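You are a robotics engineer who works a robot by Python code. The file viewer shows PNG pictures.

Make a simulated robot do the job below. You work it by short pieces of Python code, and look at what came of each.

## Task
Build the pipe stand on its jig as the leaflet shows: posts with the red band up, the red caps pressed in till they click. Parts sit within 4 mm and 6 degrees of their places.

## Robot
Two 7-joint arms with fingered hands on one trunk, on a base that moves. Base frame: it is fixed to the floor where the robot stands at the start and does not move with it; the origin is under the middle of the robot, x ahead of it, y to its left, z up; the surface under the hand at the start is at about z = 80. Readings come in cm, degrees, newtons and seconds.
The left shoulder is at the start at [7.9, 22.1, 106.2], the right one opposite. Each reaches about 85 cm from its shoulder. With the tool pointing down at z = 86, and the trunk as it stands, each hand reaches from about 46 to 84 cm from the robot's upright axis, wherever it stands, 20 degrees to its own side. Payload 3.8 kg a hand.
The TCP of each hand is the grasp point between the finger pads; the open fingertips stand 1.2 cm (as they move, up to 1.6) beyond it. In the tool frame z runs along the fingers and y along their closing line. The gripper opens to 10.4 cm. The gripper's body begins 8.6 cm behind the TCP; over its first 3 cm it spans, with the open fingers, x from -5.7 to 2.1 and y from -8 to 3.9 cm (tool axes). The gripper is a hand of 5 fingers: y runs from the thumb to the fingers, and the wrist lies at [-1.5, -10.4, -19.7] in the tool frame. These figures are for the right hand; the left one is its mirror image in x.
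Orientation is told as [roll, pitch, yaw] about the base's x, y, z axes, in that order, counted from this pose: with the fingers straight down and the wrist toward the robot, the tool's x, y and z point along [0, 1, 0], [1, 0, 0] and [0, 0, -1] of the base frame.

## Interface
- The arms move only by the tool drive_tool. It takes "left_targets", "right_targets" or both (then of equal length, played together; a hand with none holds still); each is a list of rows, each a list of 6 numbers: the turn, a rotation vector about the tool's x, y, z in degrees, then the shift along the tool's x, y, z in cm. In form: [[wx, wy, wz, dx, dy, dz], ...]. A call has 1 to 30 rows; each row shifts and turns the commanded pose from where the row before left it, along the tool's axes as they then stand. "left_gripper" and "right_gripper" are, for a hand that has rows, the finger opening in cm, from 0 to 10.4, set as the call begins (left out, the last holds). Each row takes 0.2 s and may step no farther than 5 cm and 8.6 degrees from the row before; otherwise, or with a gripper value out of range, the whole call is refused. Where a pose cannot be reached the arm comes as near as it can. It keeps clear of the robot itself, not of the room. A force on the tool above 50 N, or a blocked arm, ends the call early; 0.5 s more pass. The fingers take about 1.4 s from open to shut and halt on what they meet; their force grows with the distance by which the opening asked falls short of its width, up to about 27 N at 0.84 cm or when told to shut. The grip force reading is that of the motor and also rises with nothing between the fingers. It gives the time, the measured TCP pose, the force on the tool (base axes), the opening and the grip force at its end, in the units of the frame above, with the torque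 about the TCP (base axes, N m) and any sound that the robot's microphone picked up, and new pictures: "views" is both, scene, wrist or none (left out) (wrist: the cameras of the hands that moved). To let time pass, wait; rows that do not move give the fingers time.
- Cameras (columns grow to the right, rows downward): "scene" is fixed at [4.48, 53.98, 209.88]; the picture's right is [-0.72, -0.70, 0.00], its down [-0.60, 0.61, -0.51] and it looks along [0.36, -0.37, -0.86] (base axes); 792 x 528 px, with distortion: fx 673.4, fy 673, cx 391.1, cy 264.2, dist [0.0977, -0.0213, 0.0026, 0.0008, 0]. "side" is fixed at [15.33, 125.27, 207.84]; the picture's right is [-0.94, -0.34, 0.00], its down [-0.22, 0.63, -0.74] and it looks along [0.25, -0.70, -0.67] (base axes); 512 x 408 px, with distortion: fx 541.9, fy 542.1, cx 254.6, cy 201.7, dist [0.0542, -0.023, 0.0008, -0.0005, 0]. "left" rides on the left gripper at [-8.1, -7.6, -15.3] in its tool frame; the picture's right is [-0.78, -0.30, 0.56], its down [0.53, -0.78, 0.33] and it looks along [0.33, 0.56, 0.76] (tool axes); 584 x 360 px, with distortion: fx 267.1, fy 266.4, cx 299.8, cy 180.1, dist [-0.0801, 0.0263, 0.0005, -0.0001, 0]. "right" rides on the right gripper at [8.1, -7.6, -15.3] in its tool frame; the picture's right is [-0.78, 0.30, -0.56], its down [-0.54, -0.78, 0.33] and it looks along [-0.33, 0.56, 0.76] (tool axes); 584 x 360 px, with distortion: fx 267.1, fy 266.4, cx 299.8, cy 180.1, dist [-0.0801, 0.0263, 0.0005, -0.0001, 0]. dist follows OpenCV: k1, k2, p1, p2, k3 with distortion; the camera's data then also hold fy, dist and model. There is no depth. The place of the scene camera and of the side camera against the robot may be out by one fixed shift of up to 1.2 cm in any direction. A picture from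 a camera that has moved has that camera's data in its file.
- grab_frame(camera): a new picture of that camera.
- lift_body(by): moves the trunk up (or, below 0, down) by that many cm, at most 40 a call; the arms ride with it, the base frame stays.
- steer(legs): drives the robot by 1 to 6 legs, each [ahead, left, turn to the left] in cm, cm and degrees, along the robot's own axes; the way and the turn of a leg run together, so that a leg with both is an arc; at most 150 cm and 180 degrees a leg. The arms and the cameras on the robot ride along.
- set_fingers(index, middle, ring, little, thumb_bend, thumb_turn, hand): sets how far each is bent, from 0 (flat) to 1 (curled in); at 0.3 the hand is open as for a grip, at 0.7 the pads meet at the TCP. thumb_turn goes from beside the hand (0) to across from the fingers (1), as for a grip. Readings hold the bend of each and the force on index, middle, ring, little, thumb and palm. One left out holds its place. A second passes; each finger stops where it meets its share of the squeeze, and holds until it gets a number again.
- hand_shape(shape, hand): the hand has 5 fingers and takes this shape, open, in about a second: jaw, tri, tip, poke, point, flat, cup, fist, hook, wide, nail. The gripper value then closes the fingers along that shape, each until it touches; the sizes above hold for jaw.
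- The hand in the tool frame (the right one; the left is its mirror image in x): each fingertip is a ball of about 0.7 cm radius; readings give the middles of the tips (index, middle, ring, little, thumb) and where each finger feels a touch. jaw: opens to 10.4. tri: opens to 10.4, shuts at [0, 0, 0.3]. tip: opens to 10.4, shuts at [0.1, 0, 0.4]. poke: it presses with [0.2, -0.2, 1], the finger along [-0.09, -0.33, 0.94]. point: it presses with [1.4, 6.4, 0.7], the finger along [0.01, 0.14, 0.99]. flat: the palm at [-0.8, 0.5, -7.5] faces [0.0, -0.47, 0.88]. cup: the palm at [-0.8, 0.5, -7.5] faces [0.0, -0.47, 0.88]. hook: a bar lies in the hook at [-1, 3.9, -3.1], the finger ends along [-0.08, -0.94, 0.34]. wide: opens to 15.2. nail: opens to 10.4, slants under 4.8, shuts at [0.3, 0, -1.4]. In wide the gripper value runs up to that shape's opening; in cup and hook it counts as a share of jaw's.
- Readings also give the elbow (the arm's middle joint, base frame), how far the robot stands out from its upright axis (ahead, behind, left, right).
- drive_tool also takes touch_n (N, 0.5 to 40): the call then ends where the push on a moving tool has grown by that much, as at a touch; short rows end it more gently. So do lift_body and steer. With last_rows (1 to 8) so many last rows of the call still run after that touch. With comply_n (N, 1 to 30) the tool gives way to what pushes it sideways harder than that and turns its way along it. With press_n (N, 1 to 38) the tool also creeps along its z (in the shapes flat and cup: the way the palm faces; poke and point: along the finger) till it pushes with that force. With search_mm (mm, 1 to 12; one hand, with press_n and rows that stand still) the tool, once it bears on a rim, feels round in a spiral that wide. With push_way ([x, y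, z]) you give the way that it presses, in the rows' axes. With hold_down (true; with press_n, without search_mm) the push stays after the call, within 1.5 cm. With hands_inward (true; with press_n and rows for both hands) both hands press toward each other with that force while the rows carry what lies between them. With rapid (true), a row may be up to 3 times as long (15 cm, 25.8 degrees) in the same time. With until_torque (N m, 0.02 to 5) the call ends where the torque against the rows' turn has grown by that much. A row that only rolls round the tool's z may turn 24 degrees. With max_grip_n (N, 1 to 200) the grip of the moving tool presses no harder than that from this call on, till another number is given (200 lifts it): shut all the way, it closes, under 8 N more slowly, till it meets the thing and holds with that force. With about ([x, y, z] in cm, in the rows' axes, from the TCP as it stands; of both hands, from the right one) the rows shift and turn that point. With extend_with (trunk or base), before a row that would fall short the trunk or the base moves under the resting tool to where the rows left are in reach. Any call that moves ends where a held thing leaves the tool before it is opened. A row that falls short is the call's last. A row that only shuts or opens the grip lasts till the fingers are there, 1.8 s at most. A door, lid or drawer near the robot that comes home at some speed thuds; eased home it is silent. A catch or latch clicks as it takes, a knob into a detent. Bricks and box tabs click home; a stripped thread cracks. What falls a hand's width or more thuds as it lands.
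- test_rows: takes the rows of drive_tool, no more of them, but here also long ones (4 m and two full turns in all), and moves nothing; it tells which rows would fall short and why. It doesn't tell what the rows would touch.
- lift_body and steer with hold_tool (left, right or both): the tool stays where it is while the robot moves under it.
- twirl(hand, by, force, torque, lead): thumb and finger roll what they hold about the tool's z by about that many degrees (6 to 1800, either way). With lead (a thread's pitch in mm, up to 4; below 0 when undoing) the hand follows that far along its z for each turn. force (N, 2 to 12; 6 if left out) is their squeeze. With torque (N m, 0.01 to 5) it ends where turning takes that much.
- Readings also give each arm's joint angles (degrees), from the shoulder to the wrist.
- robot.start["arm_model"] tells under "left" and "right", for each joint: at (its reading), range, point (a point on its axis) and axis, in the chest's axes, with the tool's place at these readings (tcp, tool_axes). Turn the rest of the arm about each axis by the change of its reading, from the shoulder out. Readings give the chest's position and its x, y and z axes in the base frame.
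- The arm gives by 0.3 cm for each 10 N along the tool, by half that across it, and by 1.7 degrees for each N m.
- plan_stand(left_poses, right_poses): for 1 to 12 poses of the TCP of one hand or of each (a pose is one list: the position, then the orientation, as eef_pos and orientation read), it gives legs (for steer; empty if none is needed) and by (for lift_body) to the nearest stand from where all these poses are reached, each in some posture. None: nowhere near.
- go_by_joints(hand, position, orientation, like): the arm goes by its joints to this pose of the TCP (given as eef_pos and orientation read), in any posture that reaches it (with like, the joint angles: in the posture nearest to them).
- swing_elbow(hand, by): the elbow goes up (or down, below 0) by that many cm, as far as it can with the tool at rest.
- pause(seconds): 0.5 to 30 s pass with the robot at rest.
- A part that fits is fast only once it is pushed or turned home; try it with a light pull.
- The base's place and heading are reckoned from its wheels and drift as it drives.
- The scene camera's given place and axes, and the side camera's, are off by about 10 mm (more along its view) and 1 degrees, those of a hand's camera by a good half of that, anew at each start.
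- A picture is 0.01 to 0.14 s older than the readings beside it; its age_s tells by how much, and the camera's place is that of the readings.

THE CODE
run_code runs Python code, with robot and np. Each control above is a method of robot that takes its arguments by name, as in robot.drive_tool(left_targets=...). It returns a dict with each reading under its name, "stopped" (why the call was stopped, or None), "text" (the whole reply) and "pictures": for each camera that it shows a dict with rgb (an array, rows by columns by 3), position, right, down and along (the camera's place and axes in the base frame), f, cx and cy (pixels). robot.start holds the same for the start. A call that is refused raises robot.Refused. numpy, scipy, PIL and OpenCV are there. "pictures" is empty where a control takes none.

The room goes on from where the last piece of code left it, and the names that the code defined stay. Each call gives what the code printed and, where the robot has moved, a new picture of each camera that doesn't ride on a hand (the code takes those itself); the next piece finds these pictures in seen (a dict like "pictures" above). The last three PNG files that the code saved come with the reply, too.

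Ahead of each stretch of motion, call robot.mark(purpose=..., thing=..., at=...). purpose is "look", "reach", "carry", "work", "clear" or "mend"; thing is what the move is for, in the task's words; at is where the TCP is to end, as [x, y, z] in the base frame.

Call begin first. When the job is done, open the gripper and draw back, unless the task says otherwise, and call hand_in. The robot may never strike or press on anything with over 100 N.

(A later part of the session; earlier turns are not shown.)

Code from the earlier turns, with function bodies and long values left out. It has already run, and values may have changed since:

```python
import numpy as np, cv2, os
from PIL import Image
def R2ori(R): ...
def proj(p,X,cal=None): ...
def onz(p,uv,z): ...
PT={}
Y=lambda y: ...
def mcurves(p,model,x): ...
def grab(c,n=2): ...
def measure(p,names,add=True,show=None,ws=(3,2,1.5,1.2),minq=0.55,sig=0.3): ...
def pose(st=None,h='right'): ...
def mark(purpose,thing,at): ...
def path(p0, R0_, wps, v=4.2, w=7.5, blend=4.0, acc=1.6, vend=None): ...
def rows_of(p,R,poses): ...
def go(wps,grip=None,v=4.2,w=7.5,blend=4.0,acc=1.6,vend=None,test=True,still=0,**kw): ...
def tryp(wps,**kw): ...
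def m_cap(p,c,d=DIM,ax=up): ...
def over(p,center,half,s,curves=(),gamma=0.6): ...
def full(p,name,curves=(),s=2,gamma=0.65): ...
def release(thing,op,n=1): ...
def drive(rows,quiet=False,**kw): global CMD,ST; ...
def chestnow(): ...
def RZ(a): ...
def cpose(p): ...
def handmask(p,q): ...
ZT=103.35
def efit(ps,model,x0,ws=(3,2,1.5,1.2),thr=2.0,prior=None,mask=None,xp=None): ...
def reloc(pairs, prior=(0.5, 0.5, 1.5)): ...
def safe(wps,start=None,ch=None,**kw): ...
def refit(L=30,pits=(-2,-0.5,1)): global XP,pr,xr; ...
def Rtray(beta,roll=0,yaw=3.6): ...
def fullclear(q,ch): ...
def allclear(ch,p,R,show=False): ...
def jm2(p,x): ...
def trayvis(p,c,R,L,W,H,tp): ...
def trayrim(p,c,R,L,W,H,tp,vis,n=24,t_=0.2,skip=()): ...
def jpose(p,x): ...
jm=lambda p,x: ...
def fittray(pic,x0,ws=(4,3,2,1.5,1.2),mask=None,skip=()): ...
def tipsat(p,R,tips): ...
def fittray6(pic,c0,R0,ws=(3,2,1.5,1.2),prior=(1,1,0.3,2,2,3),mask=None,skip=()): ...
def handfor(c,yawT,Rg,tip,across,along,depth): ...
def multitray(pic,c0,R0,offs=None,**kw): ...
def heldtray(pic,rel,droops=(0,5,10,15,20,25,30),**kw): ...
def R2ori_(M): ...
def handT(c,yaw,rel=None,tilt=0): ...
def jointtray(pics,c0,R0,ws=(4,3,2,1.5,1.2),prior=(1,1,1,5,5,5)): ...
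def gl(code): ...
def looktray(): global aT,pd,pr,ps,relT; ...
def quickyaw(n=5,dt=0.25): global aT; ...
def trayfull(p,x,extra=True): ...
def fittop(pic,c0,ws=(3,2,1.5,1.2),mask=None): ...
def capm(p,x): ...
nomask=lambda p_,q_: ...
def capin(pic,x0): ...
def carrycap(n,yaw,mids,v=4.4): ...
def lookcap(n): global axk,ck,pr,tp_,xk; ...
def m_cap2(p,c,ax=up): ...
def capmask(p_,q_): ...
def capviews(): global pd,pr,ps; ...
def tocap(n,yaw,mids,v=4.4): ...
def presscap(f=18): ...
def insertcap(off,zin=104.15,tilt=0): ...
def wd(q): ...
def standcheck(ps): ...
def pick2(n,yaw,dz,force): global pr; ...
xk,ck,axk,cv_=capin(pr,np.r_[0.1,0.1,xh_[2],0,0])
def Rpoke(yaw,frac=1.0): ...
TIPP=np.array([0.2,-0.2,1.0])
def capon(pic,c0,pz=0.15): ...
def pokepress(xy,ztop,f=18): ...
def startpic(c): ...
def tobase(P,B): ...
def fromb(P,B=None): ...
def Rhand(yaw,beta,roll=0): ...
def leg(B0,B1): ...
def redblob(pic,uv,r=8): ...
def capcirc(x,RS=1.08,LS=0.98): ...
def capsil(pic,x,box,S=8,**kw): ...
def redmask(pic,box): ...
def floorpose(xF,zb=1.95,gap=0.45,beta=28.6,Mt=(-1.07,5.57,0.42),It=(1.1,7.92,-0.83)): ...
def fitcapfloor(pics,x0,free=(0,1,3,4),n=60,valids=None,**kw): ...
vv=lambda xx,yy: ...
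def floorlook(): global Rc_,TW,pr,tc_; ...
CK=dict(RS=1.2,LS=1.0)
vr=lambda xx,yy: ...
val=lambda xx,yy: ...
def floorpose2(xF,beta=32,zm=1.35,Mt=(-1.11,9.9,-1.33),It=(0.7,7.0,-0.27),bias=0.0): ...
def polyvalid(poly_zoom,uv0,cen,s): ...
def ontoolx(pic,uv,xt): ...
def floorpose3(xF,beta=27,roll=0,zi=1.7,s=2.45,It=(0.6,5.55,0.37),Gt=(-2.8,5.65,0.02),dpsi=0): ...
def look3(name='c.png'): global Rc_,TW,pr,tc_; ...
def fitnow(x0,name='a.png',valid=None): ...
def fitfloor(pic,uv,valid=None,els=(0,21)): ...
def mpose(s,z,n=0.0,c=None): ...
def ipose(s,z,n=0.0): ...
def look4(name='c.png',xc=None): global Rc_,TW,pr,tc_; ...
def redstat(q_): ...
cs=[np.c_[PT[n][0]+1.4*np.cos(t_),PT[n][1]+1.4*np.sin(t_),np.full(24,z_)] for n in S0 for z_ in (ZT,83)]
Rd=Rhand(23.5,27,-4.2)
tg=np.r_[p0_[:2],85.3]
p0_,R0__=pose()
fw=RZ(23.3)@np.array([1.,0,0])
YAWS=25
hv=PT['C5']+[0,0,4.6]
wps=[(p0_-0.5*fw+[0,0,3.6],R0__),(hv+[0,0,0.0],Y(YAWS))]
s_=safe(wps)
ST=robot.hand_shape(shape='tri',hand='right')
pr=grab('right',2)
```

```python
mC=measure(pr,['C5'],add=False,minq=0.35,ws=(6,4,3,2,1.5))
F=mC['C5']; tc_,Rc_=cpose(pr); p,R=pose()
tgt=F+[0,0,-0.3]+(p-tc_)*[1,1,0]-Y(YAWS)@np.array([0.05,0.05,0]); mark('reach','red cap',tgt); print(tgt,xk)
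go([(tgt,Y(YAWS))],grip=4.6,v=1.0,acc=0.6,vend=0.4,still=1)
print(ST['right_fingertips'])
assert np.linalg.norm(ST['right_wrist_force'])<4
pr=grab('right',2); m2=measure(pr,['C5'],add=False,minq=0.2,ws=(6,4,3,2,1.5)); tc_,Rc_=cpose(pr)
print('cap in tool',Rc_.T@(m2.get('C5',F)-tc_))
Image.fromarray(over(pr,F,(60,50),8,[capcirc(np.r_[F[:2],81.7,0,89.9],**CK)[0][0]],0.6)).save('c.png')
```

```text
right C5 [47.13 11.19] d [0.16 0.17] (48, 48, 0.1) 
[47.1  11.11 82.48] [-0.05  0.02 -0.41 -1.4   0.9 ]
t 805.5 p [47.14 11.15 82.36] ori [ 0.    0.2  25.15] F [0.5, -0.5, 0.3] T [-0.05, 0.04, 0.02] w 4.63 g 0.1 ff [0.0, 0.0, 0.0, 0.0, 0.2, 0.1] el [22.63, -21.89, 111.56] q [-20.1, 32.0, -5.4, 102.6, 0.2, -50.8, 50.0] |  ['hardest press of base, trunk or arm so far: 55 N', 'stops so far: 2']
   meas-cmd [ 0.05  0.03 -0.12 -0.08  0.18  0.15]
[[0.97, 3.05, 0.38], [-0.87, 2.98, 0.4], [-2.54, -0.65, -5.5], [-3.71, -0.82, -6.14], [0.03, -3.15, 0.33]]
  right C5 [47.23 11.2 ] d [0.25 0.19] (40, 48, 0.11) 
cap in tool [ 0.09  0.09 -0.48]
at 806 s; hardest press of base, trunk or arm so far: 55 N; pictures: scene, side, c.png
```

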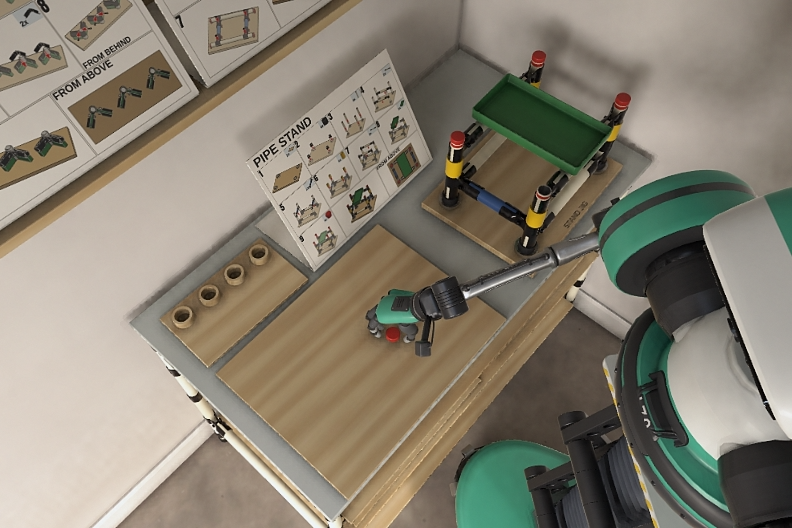

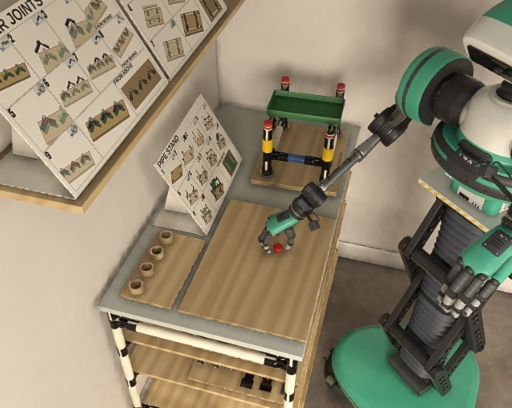

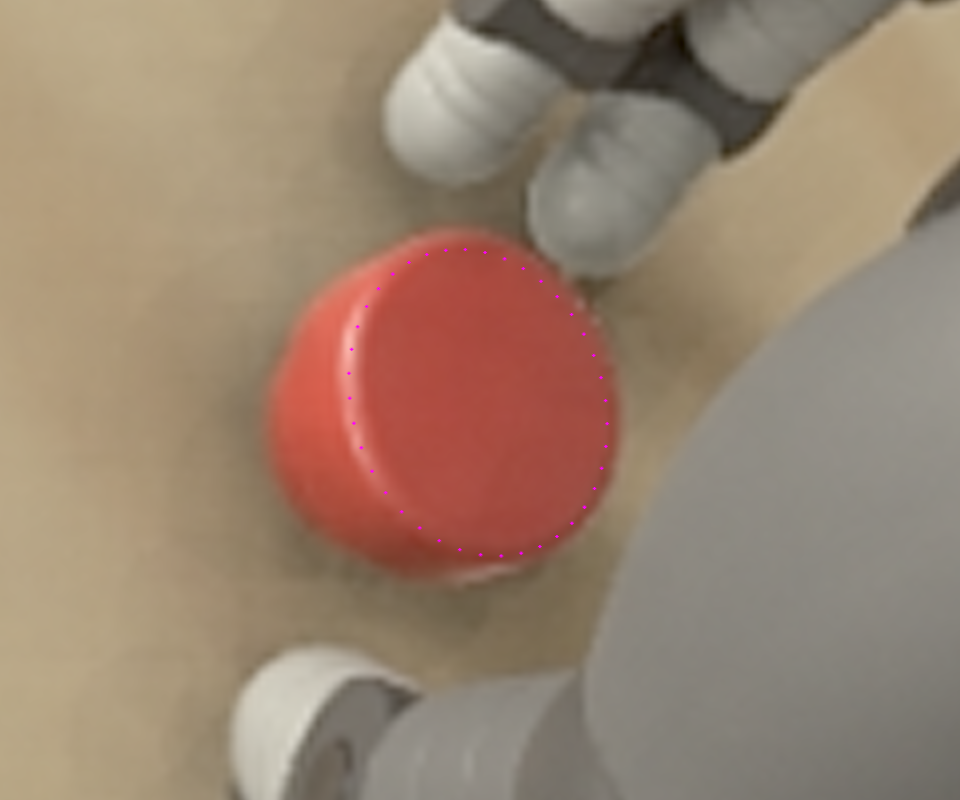

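```python
drive([[0,0,0,0.05,0.05,-0.1]],quiet=True)
drive([[0]*6],right_gripper=0,max_grip_n=20,quiet=True); drive([[0]*6]); print(ST.get('right_touch'),ST['right_fingertips'])
pr=grab('right',3)
xk,ck,axk,cv1=capin(pr,np.array([0,0,-0.38,0,0.]))
Image.fromarray(over(pr,ck,(50,45),8,cv1,0.6)).save('c.png')
p,R=pose(); 
for yaw in (25,35):
    Rn=Y(yaw); goal=np.r_[PT['SNL'][:2],ZT+1.12]-Rn@xk[:3]
    mids=[(np.array([45.5,3,100.]),Y((25+yaw)/2)),(np.array([43,-10,109.5]),Rn)]
    wps=[(p+[0,0,5],None)]+mids+[(goal+[0,0,3.3],Rn)]
    print(yaw,goal); safe(wps,v=4.4,w=7.5,acc=1.2,blend=3.5); tryp(wps+[(goal,Rn)],v=4.4,w=7.5,acc=1.2,blend=3.5); print(allclear(chestnow(),goal,Rn))
```

```text
t 808.5 p [47.24 11.03 82.56] ori [ 0.    0.2  25.15] F [-0.3, -0.4, 0.2] T [0.0, -0.01, -0.02] w 2.12 g 15.2 ff [7.9, 6.9, 0.1, 0.0, 14.1, 0.1] el [22.63, -22.32, 111.28] q [-20.2, 32.1, -5.3, 102.9, 0.3, -51.0, 50.0] |  ['hardest press of base, trunk or arm so far: 55 N', 'stops so far: 2']
   meas-cmd [ 0.11 -0.15 -0.02 -0.08  0.18  0.15]
[[0.66, 1.4, 0.37], [-0.58, 1.29, 0.35], None, None, [0.07, -1.51, 0.39]] [[0.86, 1.83, 0.44], [-0.9, 1.72, 0.41], [-2.37, -0.8, -6.27], [-3.65, -0.81, -6.79], [-0.02, -1.95, 0.31]]
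 cap [ 0.17  0.1  -0.38 -0.25 -2.74] [47.08 11.45 82.81] (31, 48, 0.08)
25 [ 41.06 -23.45 104.09]
worst elbow clearance [8, 9, 9, 11, 12, 14, 16, -9223372036854775808, -9223372036854775808, -9223372036854775808, -9223372036854775808, 17, 17, 17, 16]
15 right hand would fall short: row 8, 9, 10 (row 8: joint 4 at its end (1 is at the shoulder); short by 3.5 cm and 0.0 degrees; another posture of the arm reaches the last pose; with extend_with the robot looks for a place from which the rows are in reach)
d30.4 n30 min[15.8 17.4 21.8 29.9] max19.1
35 [ 41.1  -23.45 104.09]
worst elbow clearance [8, 9, 9, 11, 12, 14, 16, 17, -9223372036854775808, -9223372036854775808, 17, 16, 16, 17, 17]
15 right hand would fall short: row 8, 9, 10 (row 8: joint 4 at its end (1 is at the shoulder); short by 2.0 cm and 1.0 degrees; another posture of the arm reaches the last pose; with extend_with the robot looks for a place from which the rows are in reach)
d32.1 n26 min[16.3 17.4 22.5 28.9] max19.1
at 809 s; hardest press of base, trunk or arm so far: 55 N; pictures: scene, side, c.png
```

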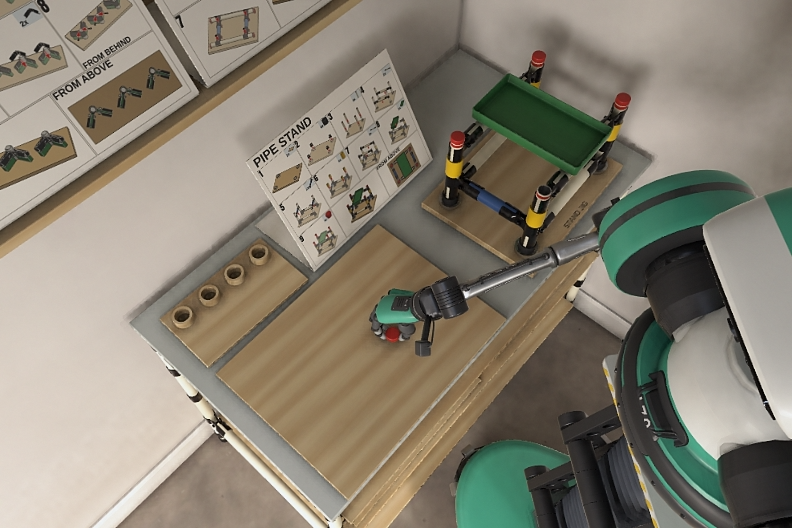

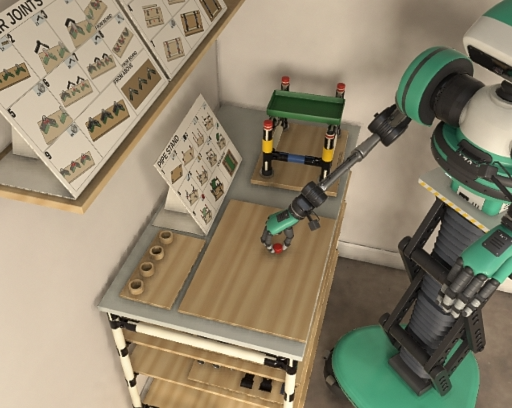

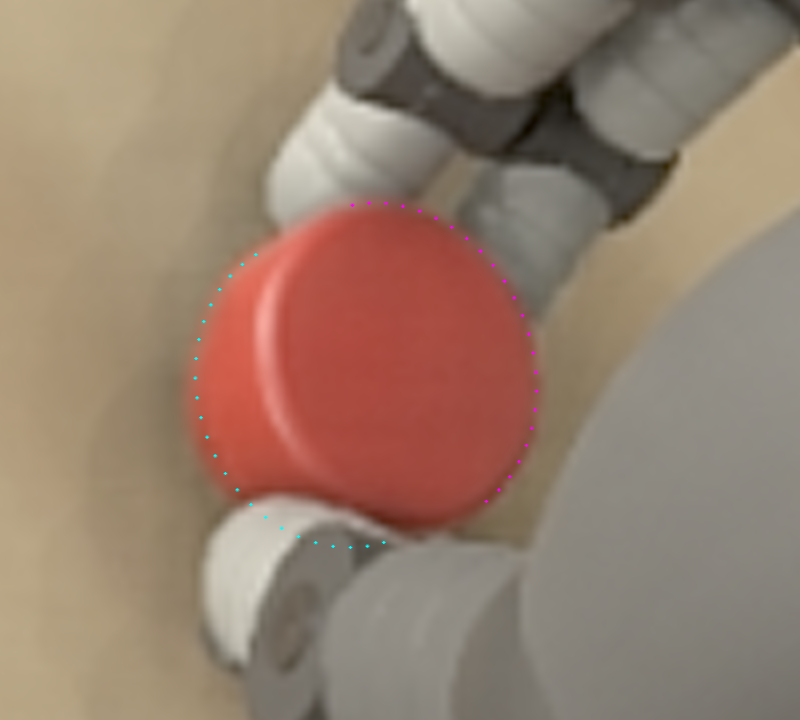

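```python
p,R=pose(); yaw=33
Rn=Y(yaw); goal=np.r_[PT['SNL'][:2],ZT+1.12]-Rn@xk[:3]
mids=[(np.array([48,2,98.]),Y(29)),(np.array([48,-12,109.0]),Rn)]
wps=[(p+[0,0,5],None)]+mids+[(goal+[0,0,3.3],Rn)]
safe(wps,v=4.4,w=7.5,acc=1.2,blend=3.5); t=tryp(wps+[(goal,Rn)],v=4.4,w=7.5,acc=1.2,blend=3.5)
print(np.array([q_[0] for q_ in path(p,R,wps,v=4.4,w=7.5,acc=1.2,blend=3.5)]).round(1))
pr=grab('right',1)
```

```text
worst elbow clearance [8, 9, 9, 10, 12, 13, 14, 14, 15, 15, 14, 15, 16, 17, 17]
15 every row is in reach
[[ 47.2  11.   83.7]
 [ 47.2  11.   85.9]
 [ 47.3   9.9  88.8]
 [ 47.6   7.3  91.9]
 [ 47.8   4.6  95. ]
 [ 48.    1.8  97.9]
 [ 48.   -1.3 100.6]
 [ 48.   -4.5 103.1]
 [ 48.   -7.7 105.6]
 [ 47.8 -10.9 107.9]
 [ 46.6 -14.3 108.6]
 [ 44.5 -17.8 108.2]
 [ 42.8 -20.6 107.8]
 [ 41.7 -22.5 107.5]
 [ 41.1 -23.4 107.4]]
at 809 s; hardest press of base, trunk or arm so far: 55 N; pictures: scene, side
```

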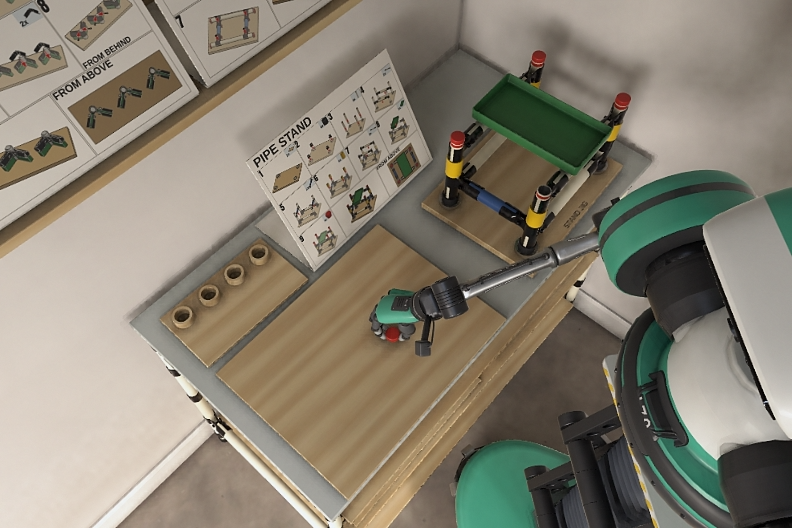

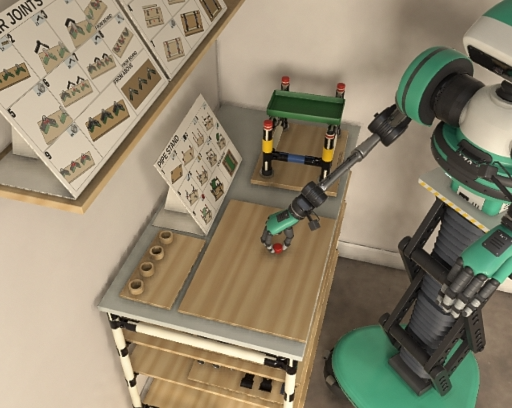

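```python
carrycap('SNL',33,mids)
lookcap('SNL')
full(pr,'a.png',[np.vstack(cs)])
```

```text
worst elbow clearance [8, 9, 9, 10, 12, 13, 14, 14, 15, 15, 14, 15, 16, 17, 17]
t 812.0 p [ 40.92 -23.3  107.34] ori [-0.1   0.   32.75] F [0.0, -0.1, 0.5] T [0.01, 0.0, 0.03] w 1.92 g 20.1 ff [10.5, 10.0, 0.1, 0.1, 18.1, 0.0] el [0.96, -26.87, 118.7] q [-54.4, -1.7, 82.4, 133.2, 77.3, -76.3, -32.1] |  ['hardest press of base, trunk or arm so far: 55 N', 'stops so far: 2']
   meas-cmd [ 0.11  0.01 -0.   -0.16  0.13 -0.1 ]
 cap [ 0.17  0.1  -0.39  0.25 -2.91] [ 40.87 -23.15 107.68] (32, 48, 0.1)
 post [ 41.03 -23.15 103.35] [-0.05  0.1 ] (8, 60, 0.36)
 stem [ 40.92 -23.25 105.59] err [0.11 0.1 ] axis [-1.38  2.71]
at 812 s; hardest press of base, trunk or arm so far: 55 N; pictures: scene, side, b.png, a.png
```

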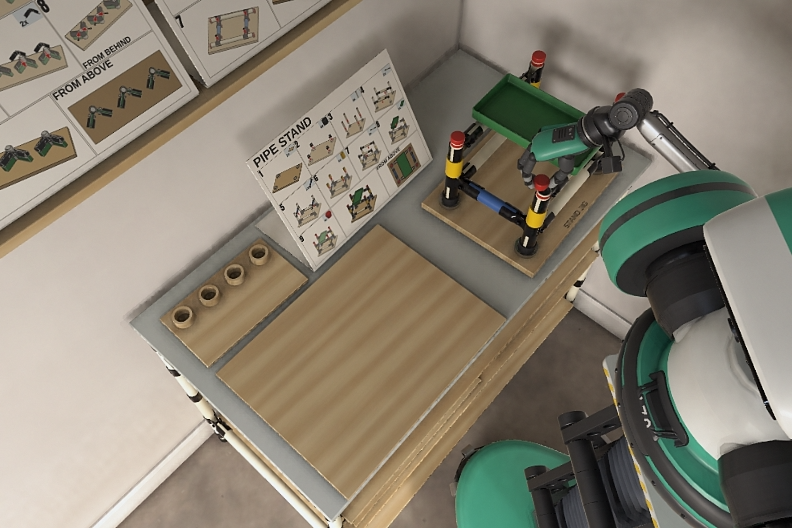

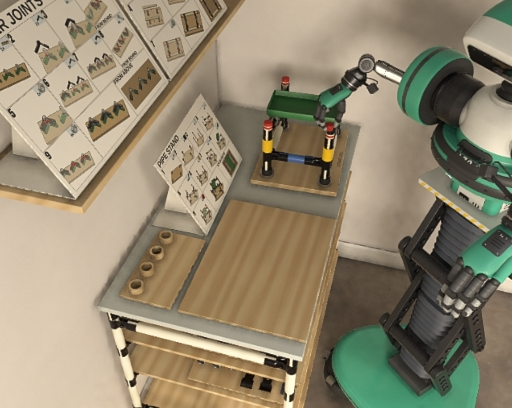

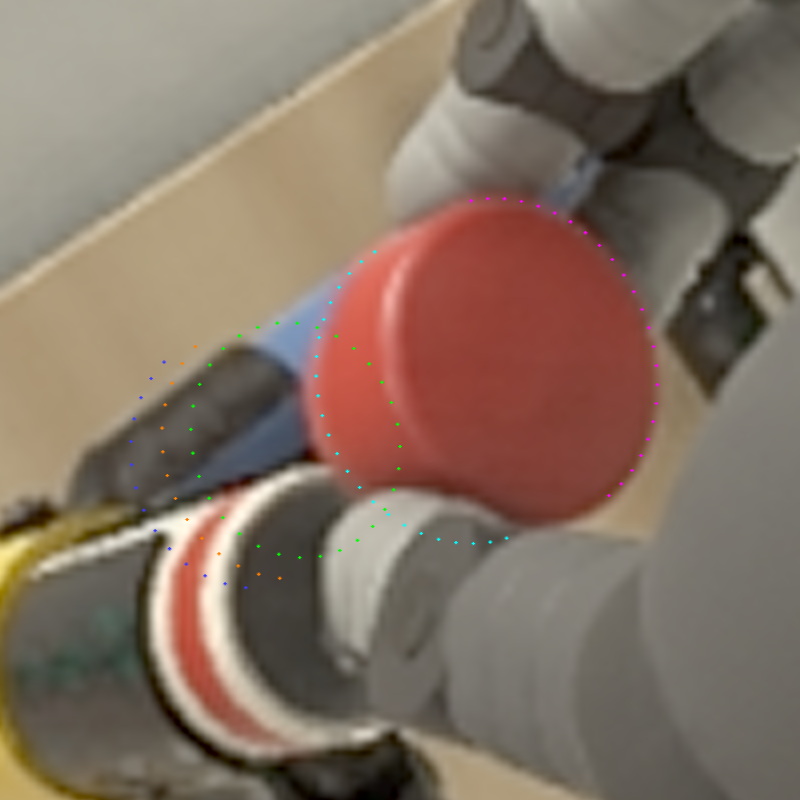

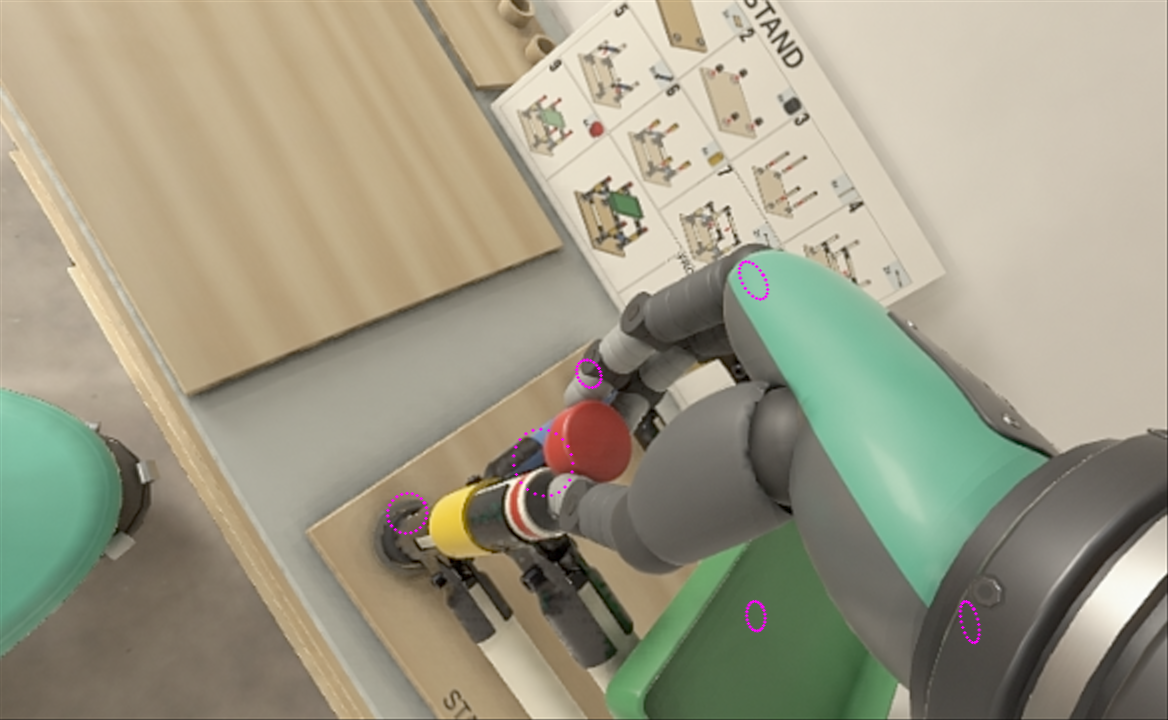

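```python
uvc=proj(pr,(ck+tp_)/2); c0=np.ravel(onz(pr,uvc+(np.array([335,598])-400)/8,ZT)); print(c0)
def mkk(p_,q_):
    cc_=proj(p_,ck-0.55*axk); return handmask(p_,q_)&(np.linalg.norm(q_-cc_,axis=1)>24)
tq,cv2_=fittop(pr,c0,ws=(5,3,2,1.5),mask=mkk); print(tq,efit.q)
tq2,cv3_=fittop(pr,tq,ws=(3,2,1.5),mask=nomask); print(tq2,efit.q)
Image.fromarray(over(pr,tq,40,10,cv2_,0.6)).save('b.png')
```

```text
[ 40.48 -24.74 103.35]
[ 40.5  -24.77 103.35] (28, 60, 0.2)
[ 40.5  -24.78 103.35] (39, 60, 0.28)
at 812 s; hardest press of base, trunk or arm so far: 55 N; pictures: b.png
```

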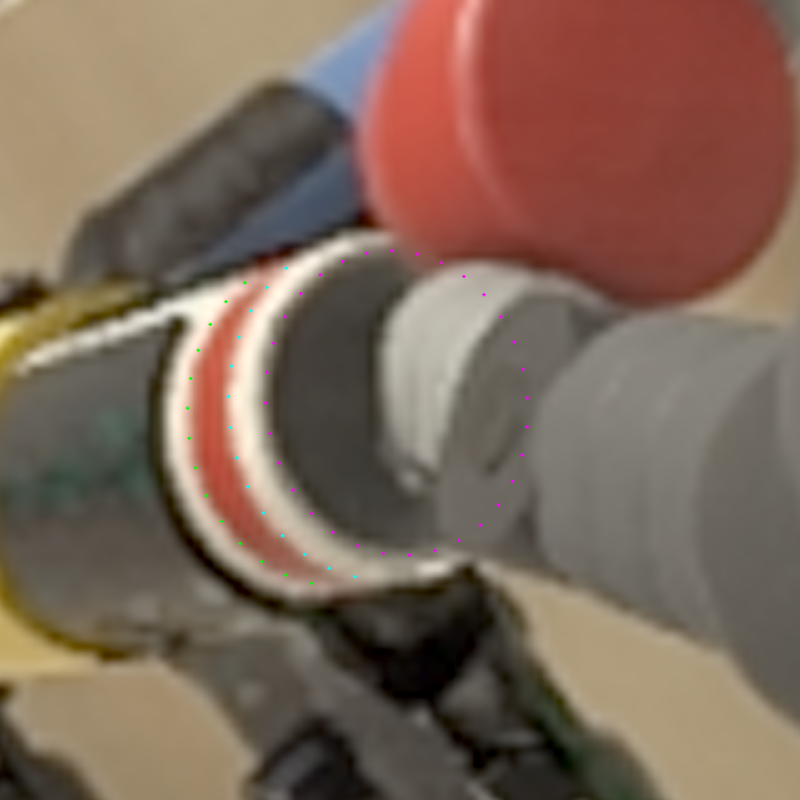

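```python
reloc([(tq,PT['SNL'])],prior=(1.0,1.0,1.5))
CMD=None
p,R=pose(); Rn=R
goal=np.r_[PT['SNL'][:2],ZT+1.12]-Rn@np.array([0.16,0.07,xk[2]])
mark('carry','red cap',goal)
go([(goal+[0,0,2.9],Rn)],v=1.2,acc=0.6,still=1)
lookcap('SNL')
```

```text
reloc [-3.43  5.45 51.15] -> [-3.43  6.1  52.28] res [ 0.   -0.01]
t 812.8 p [ 41.05 -23.46 106.99] ori [ 0.    0.   33.88] F [0.2, 0.3, 0.5] T [-0.01, -0.02, 0.01] w 1.92 g 20.5 ff [10.6, 9.8, 0.0, 0.1, 18.2, 0.0] el [0.81, -26.72, 118.93] q [-54.8, -2.5, 83.6, 130.9, 79.1, -76.3, -35.5] |  ['hardest press of base, trunk or arm so far: 55 N', 'stops so far: 2']
   meas-cmd [-0.07 -0.04  0.01  0.09  0.05  0.  ]
 cap [ 0.2   0.06 -0.42 -0.61 -3.35] [ 40.91 -23.29 107.29] (31, 48, 0.2)
 post [ 41.06 -23.24 103.35] [-0.02  0.01] (30, 60, 0.29)
 stem [ 40.99 -23.37 105.2 ] err [0.07 0.13] axis [-2.41  2.35]
at 813 s; hardest press of base, trunk or arm so far: 55 N; pictures: scene, side, b.png
```

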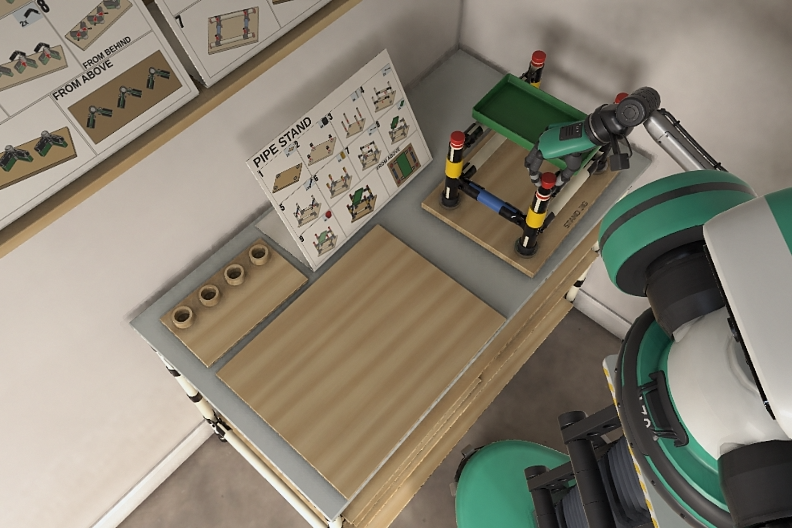

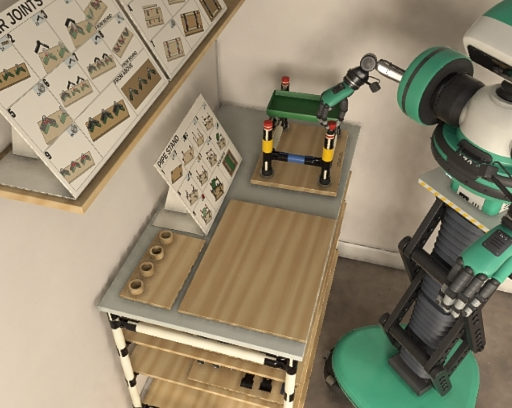

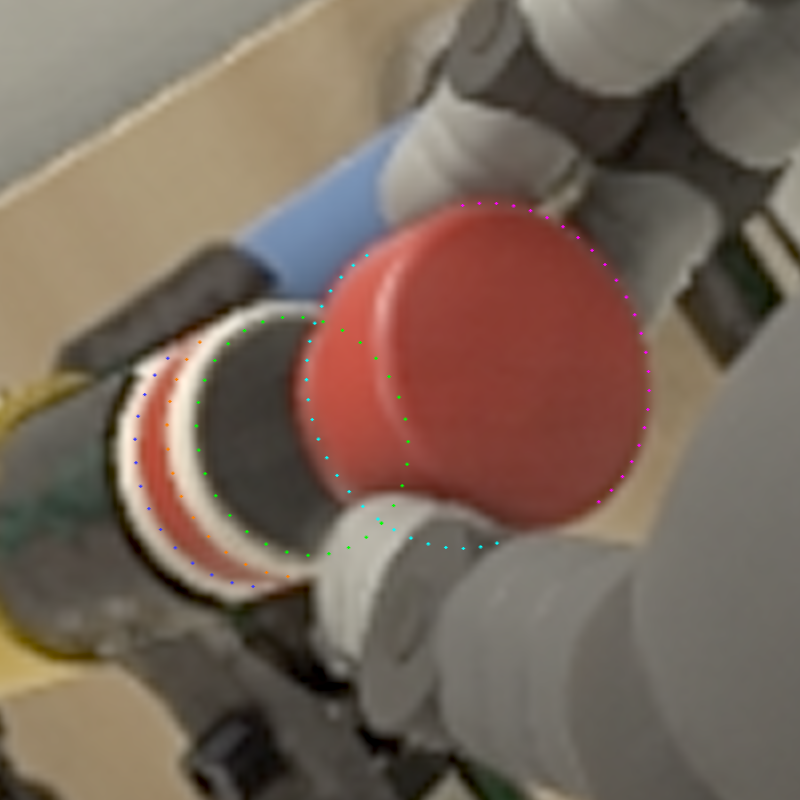

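```python
ok=insertcap((0.17,0.07),104.15,tilt=0)
print(ok,ST['right_wrist_force'],ST.get('right_touch'))
pr=grab('right',2); xk2,ck,axk,cv1=capin(pr,xk)
Image.fromarray(over(pr,ck-[0,0,1],(50,45),8,cv1,0.6)).save('b.png')
```

```text
err [0.13 0.06 0.  ]
t 814.7 p [ 41.14 -23.34 104.11] ori [ 0.    0.   33.88] F [0.3, 1.0, 2.5] T [0.0, 0.0, -0.01] w 1.98 g 19.7 ff [10.4, 9.4, 0.0, 0.1, 18.5, 0.1] el [-0.36, -28.6, 121.82] q [-62.6, -1.7, 75.9, 128.7, 80.8, -65.3, -36.4] |  ['hardest press of base, trunk or arm so far: 55 N', 'stops so far: 2']
   meas-cmd [-0.11  0.03 -0.03  0.09  0.05  0.  ]
True [0.3, 1.0, 2.5] [[0.66, 1.27, 0.47], [-0.7, 1.16, 0.38], None, None, [0.18, -1.52, 0.36]]
 cap [ 0.06  0.16 -0.4   0.84  2.38] [ 41.16 -23.14 104.29] (36, 48, 0.13)
at 815 s; hardest press of base, trunk or arm so far: 55 N; pictures: scene, side, b.png
```

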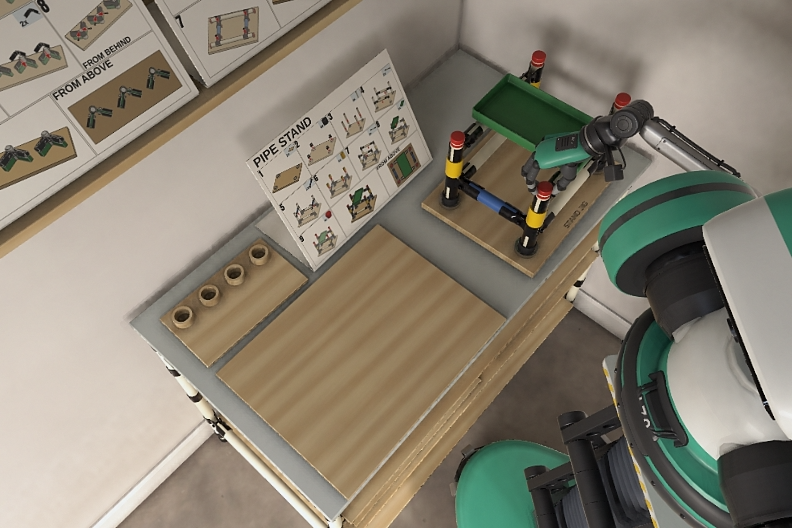

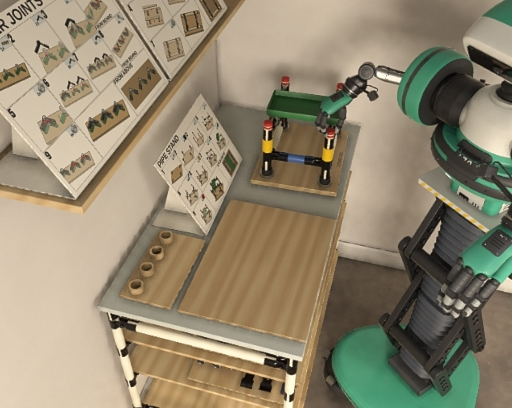

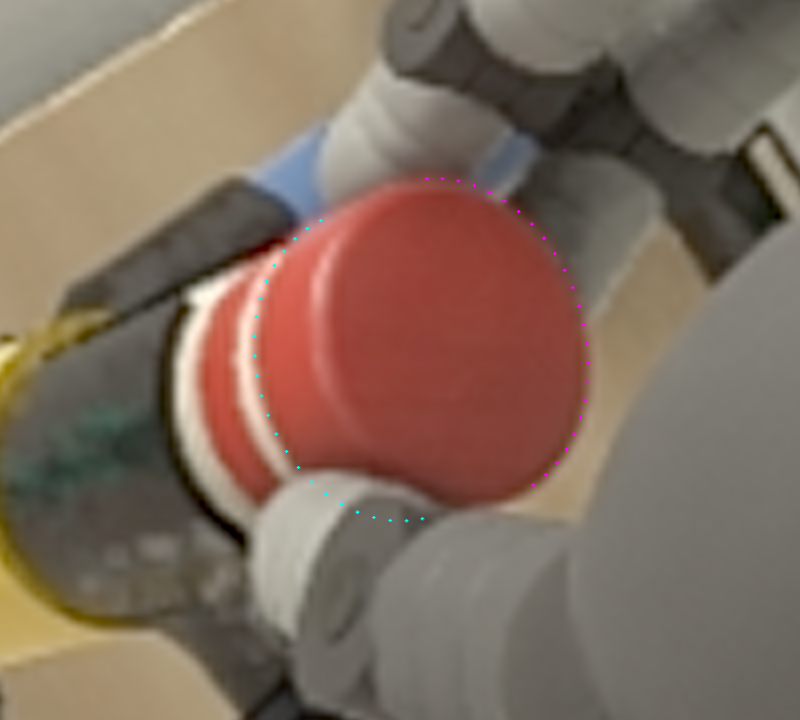

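```python
cxy=ck[:2].copy()
p=release('red cap',4.2,n=2); print(ST['right_width'],ST['right_finger forces'],[l for l in ST['text'].split('\n') if 'heard' in l])
Rp=Rpoke(33.9); print(TIPP,R2ori(Rp))
hv=np.r_[cxy,104.45+0.7+4.2]-Rp@np.array(TIPP)
wps=[(p+[0,0,3.0],None),(hv,Rp)]
safe(wps,v=2.5,w=6,acc=0.9,blend=1.2); t=tryp(wps+[(hv-[0,0,5],Rp)],v=2.5,w=6,acc=0.9,blend=1.2)
```

```text
4.19 [0.0, 0.0, 0.0, 0.0, 0.0, 0.0] []
[ 0.2 -0.2  1. ] [  5.47 -19.26  32.97]
worst elbow clearance [16, 16, 17, 17, 18, 18, 18]
9 every row is in reach
at 817 s; hardest press of base, trunk or arm so far: 55 N; pictures: scene, side
```

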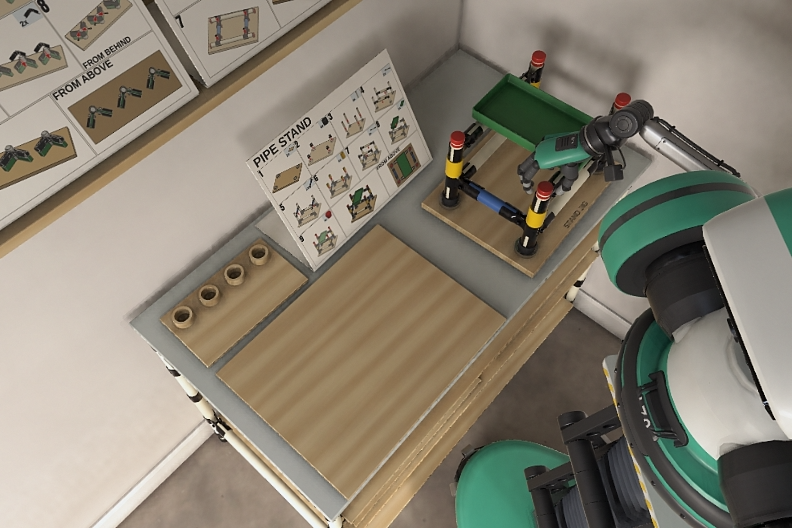

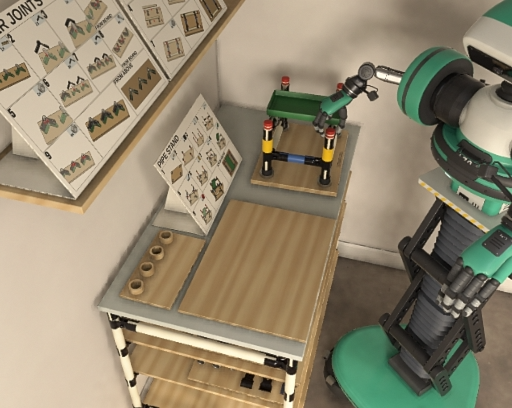

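```python
mark('reach','red cap',hv)
go(wps,v=2.5,w=6,acc=0.9,blend=1.2)
ST=robot.hand_shape(shape='poke',hand='right'); CMD=None; print(ST['right_shape'],ST['right_bend'],ST['right_fingertips'],ST['right_finger forces'])
pr=grab('right',3); tc_,Rc_=cpose(pr)
xc=capon(pr,np.r_[cxy,104.45])
TW=np.array(ST['right_fingertips'])@Rc_.T+tc_; print(TW.round(2),pose()[0]-tc_)
Image.fromarray(over(pr,xc+[0,0,1.5],(70,55),7,mcurves(pr,lambda q,x:m_cap(q,x),xc)+[TW],0.6)).save('b.png')
```

```text
t 818.5 p [ 41.35 -23.39 110.4 ] ori [  5.3  -19.3   33.28] F [0.5, 0.2, 0.8] T [-0.03, 0.01, 0.0] w 4.19 g 0.1 ff [0.1, 0.1, 0.0, 0.0, 0.0, 0.0] el [-1.36, -24.07, 117.31] q [-50.3, -8.9, 90.6, 125.9, 99.7, -72.8, -49.0] |  ['hardest press of base, trunk or arm so far: 55 N', 'stops so far: 2']
   meas-cmd [ 0.05  0.08 -0.09 -0.09  0.02  0.25]
poke [0.69, 0.91, 0.91, 0.92, 1.0, 0.91] [[0.24, 0.27, 0.43], [-0.91, -0.31, -4.33], [-2.47, -0.66, -5.0], [-3.88, -0.92, -5.6], [1.27, -0.05, -3.56]] [0.0, 0.0, 0.2, 0.0, 0.0, 0.0]
 capon [ 41.23 -23.05 104.21] (41, 48, 0.21)
[[ 41.3  -22.89 109.92]
 [ 40.44 -25.36 114.1 ]
 [ 40.91 -26.99 114.48]
 [ 41.38 -28.43 114.83]
 [ 39.57 -23.25 113.66]] [ 0.2  -0.07  0.19]
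at 820 s; hardest press of base, trunk or arm so far: 55 N; pictures: scene, side, b.png
```

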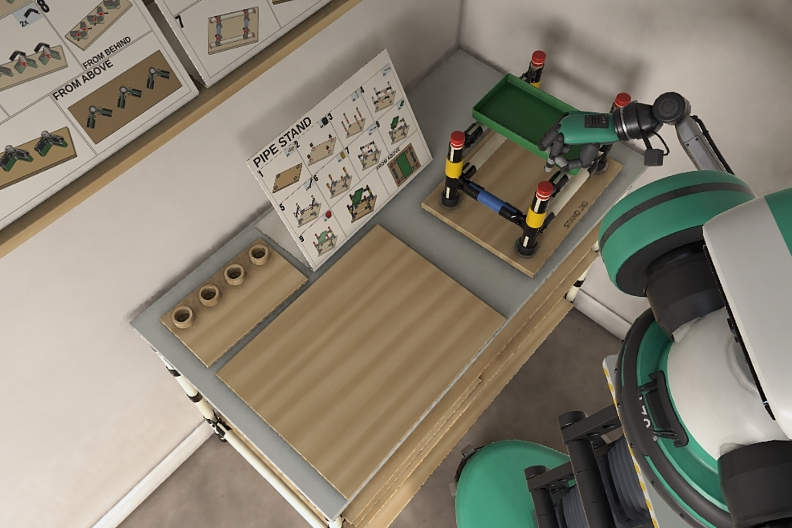

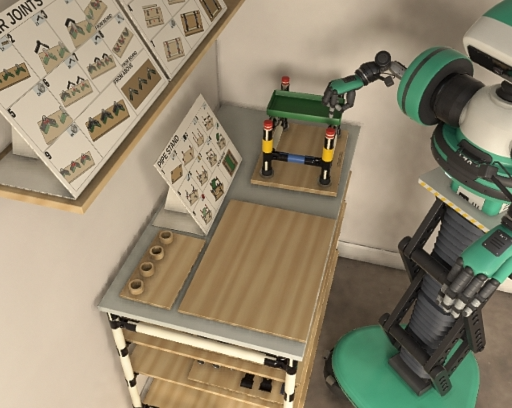

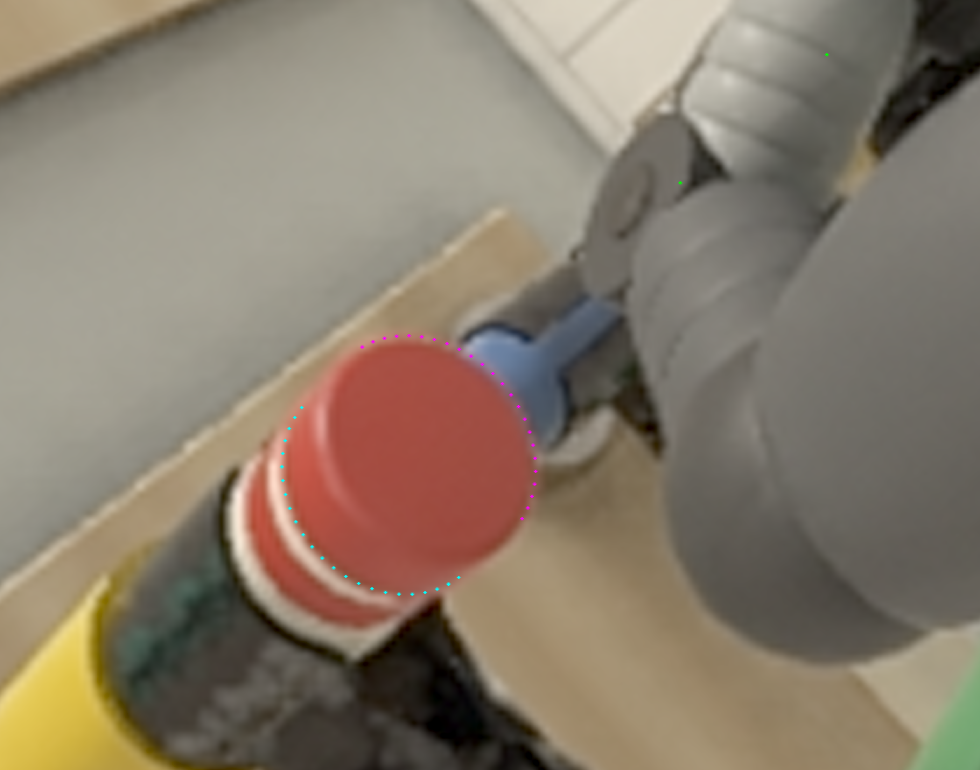

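```python
pokepress(np.array([41.2,-23.15]),104.45)
print([l for l in ST['text'].split('\n') if 'heard' in l or 'sound' in l], ST['stopped'])
```

```text
tip [ 41.16 -23.28 105.73] [0.23, 0.1, 0.25]
t 823.0 p [ 41.22 -23.26 105.5 ] ori [  5.2  -19.9   33.38] F [-0.1, -0.8, 3.9] T [0.03, -0.03, 0.01] w 0.0 g 0.1 ff [3.4, 0.0, 0.1, 0.1, 0.1, 0.1] el [-1.94, -22.92, 117.23] q [-50.8, -11.0, 83.3, 121.9, 98.9, -67.4, -56.9] | stopped in row 7 (right hand): the force on the tool changed by as much as was asked; the  ['heard: snap', 'hardest press of base, trunk or arm so far: 55 N', 'stops so far: 2']
tip [ 41.15 -23.04 105.23] [[0.4, 0.08, 1.03], None, None, None, None]
['heard: snap'] stopped in row 7 (right hand): the force on the tool changed by as much as was asked; the commanded pose now lies on the row's line, as far along as the tool got
at 823 s; hardest press of base, trunk or arm so far: 55 N; pictures: scene, side
```

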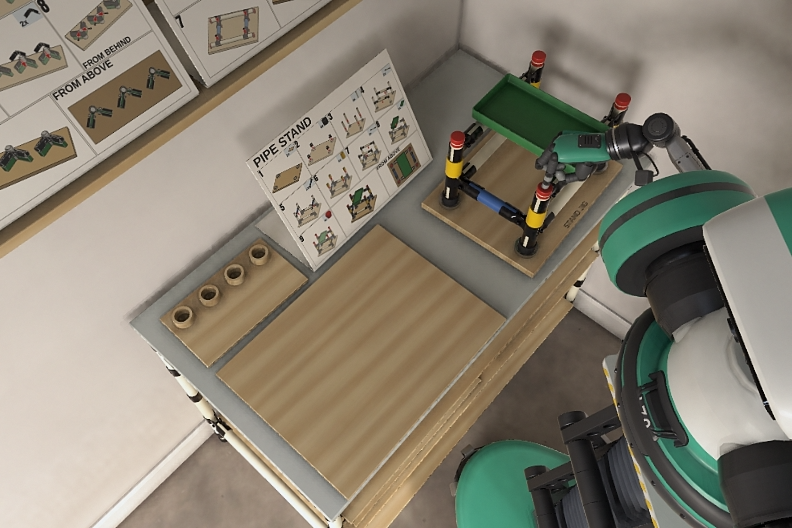

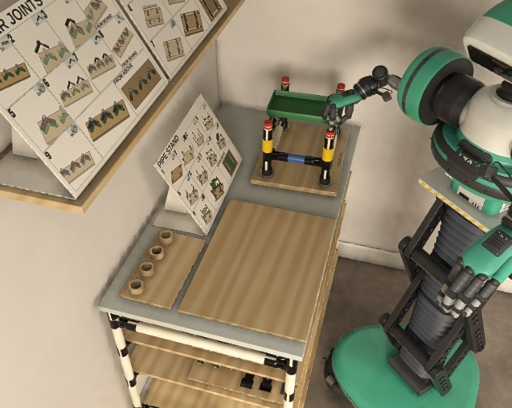

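```python
p,R=pose(); Rp2=Rpoke(30)
FT0=np.array([0.24,0.15,0.3])
hv=np.r_[PT['SFL'][:2],104.45+0.7+3.8]-Rp2@FT0
wps=[(p+[0,0,4.0],None),(hv,Rp2)]
s_=safe(wps+[(hv-[0,0,4],Rp2)],v=3.5,w=6,acc=1.0,blend=2); t=tryp(wps+[(hv-[0,0,5],Rp2)],v=3.5,w=6,acc=1.0,blend=2)
print(allclear(chestnow(),hv-[0,0,4],Rp2))
assert s_>3 and 'every row' in t
mark('reach','red cap',hv)
go(wps,v=3.5,w=6,acc=1.0,blend=2)
pr=grab('right',3); tc_,Rc_=cpose(pr)
full(pr,'a.png',[np.vstack(cs)])
```

```text
worst elbow clearance [16, 16, 16, 13, 11, 9, 8, 7, 6, 6, 5]
12 every row is in reach
d45.6 n43 min[ 6.4 15.  11.  23.9] max16.6
t 825.5 p [ 61.92 -21.4  108.76] ori [  5.8  -18.9   28.78] F [0.8, -0.2, -0.1] T [0.0, -0.02, -0.04] w 0.0 g 0.1 ff [0.0, 0.0, 0.0, 0.0, 0.1, 0.0] el [15.82, -31.04, 117.97] q [-44.8, 27.5, 74.7, 99.6, 85.7, -57.3, -33.8] |  ['hardest press of base, trunk or arm so far: 55 N', 'stops so far: 2']
   meas-cmd [ 0.05 -0.21 -0.4   0.12  0.46 -0.19]
at 826 s; hardest press of base, trunk or arm so far: 55 N; pictures: scene, side, a.png
```

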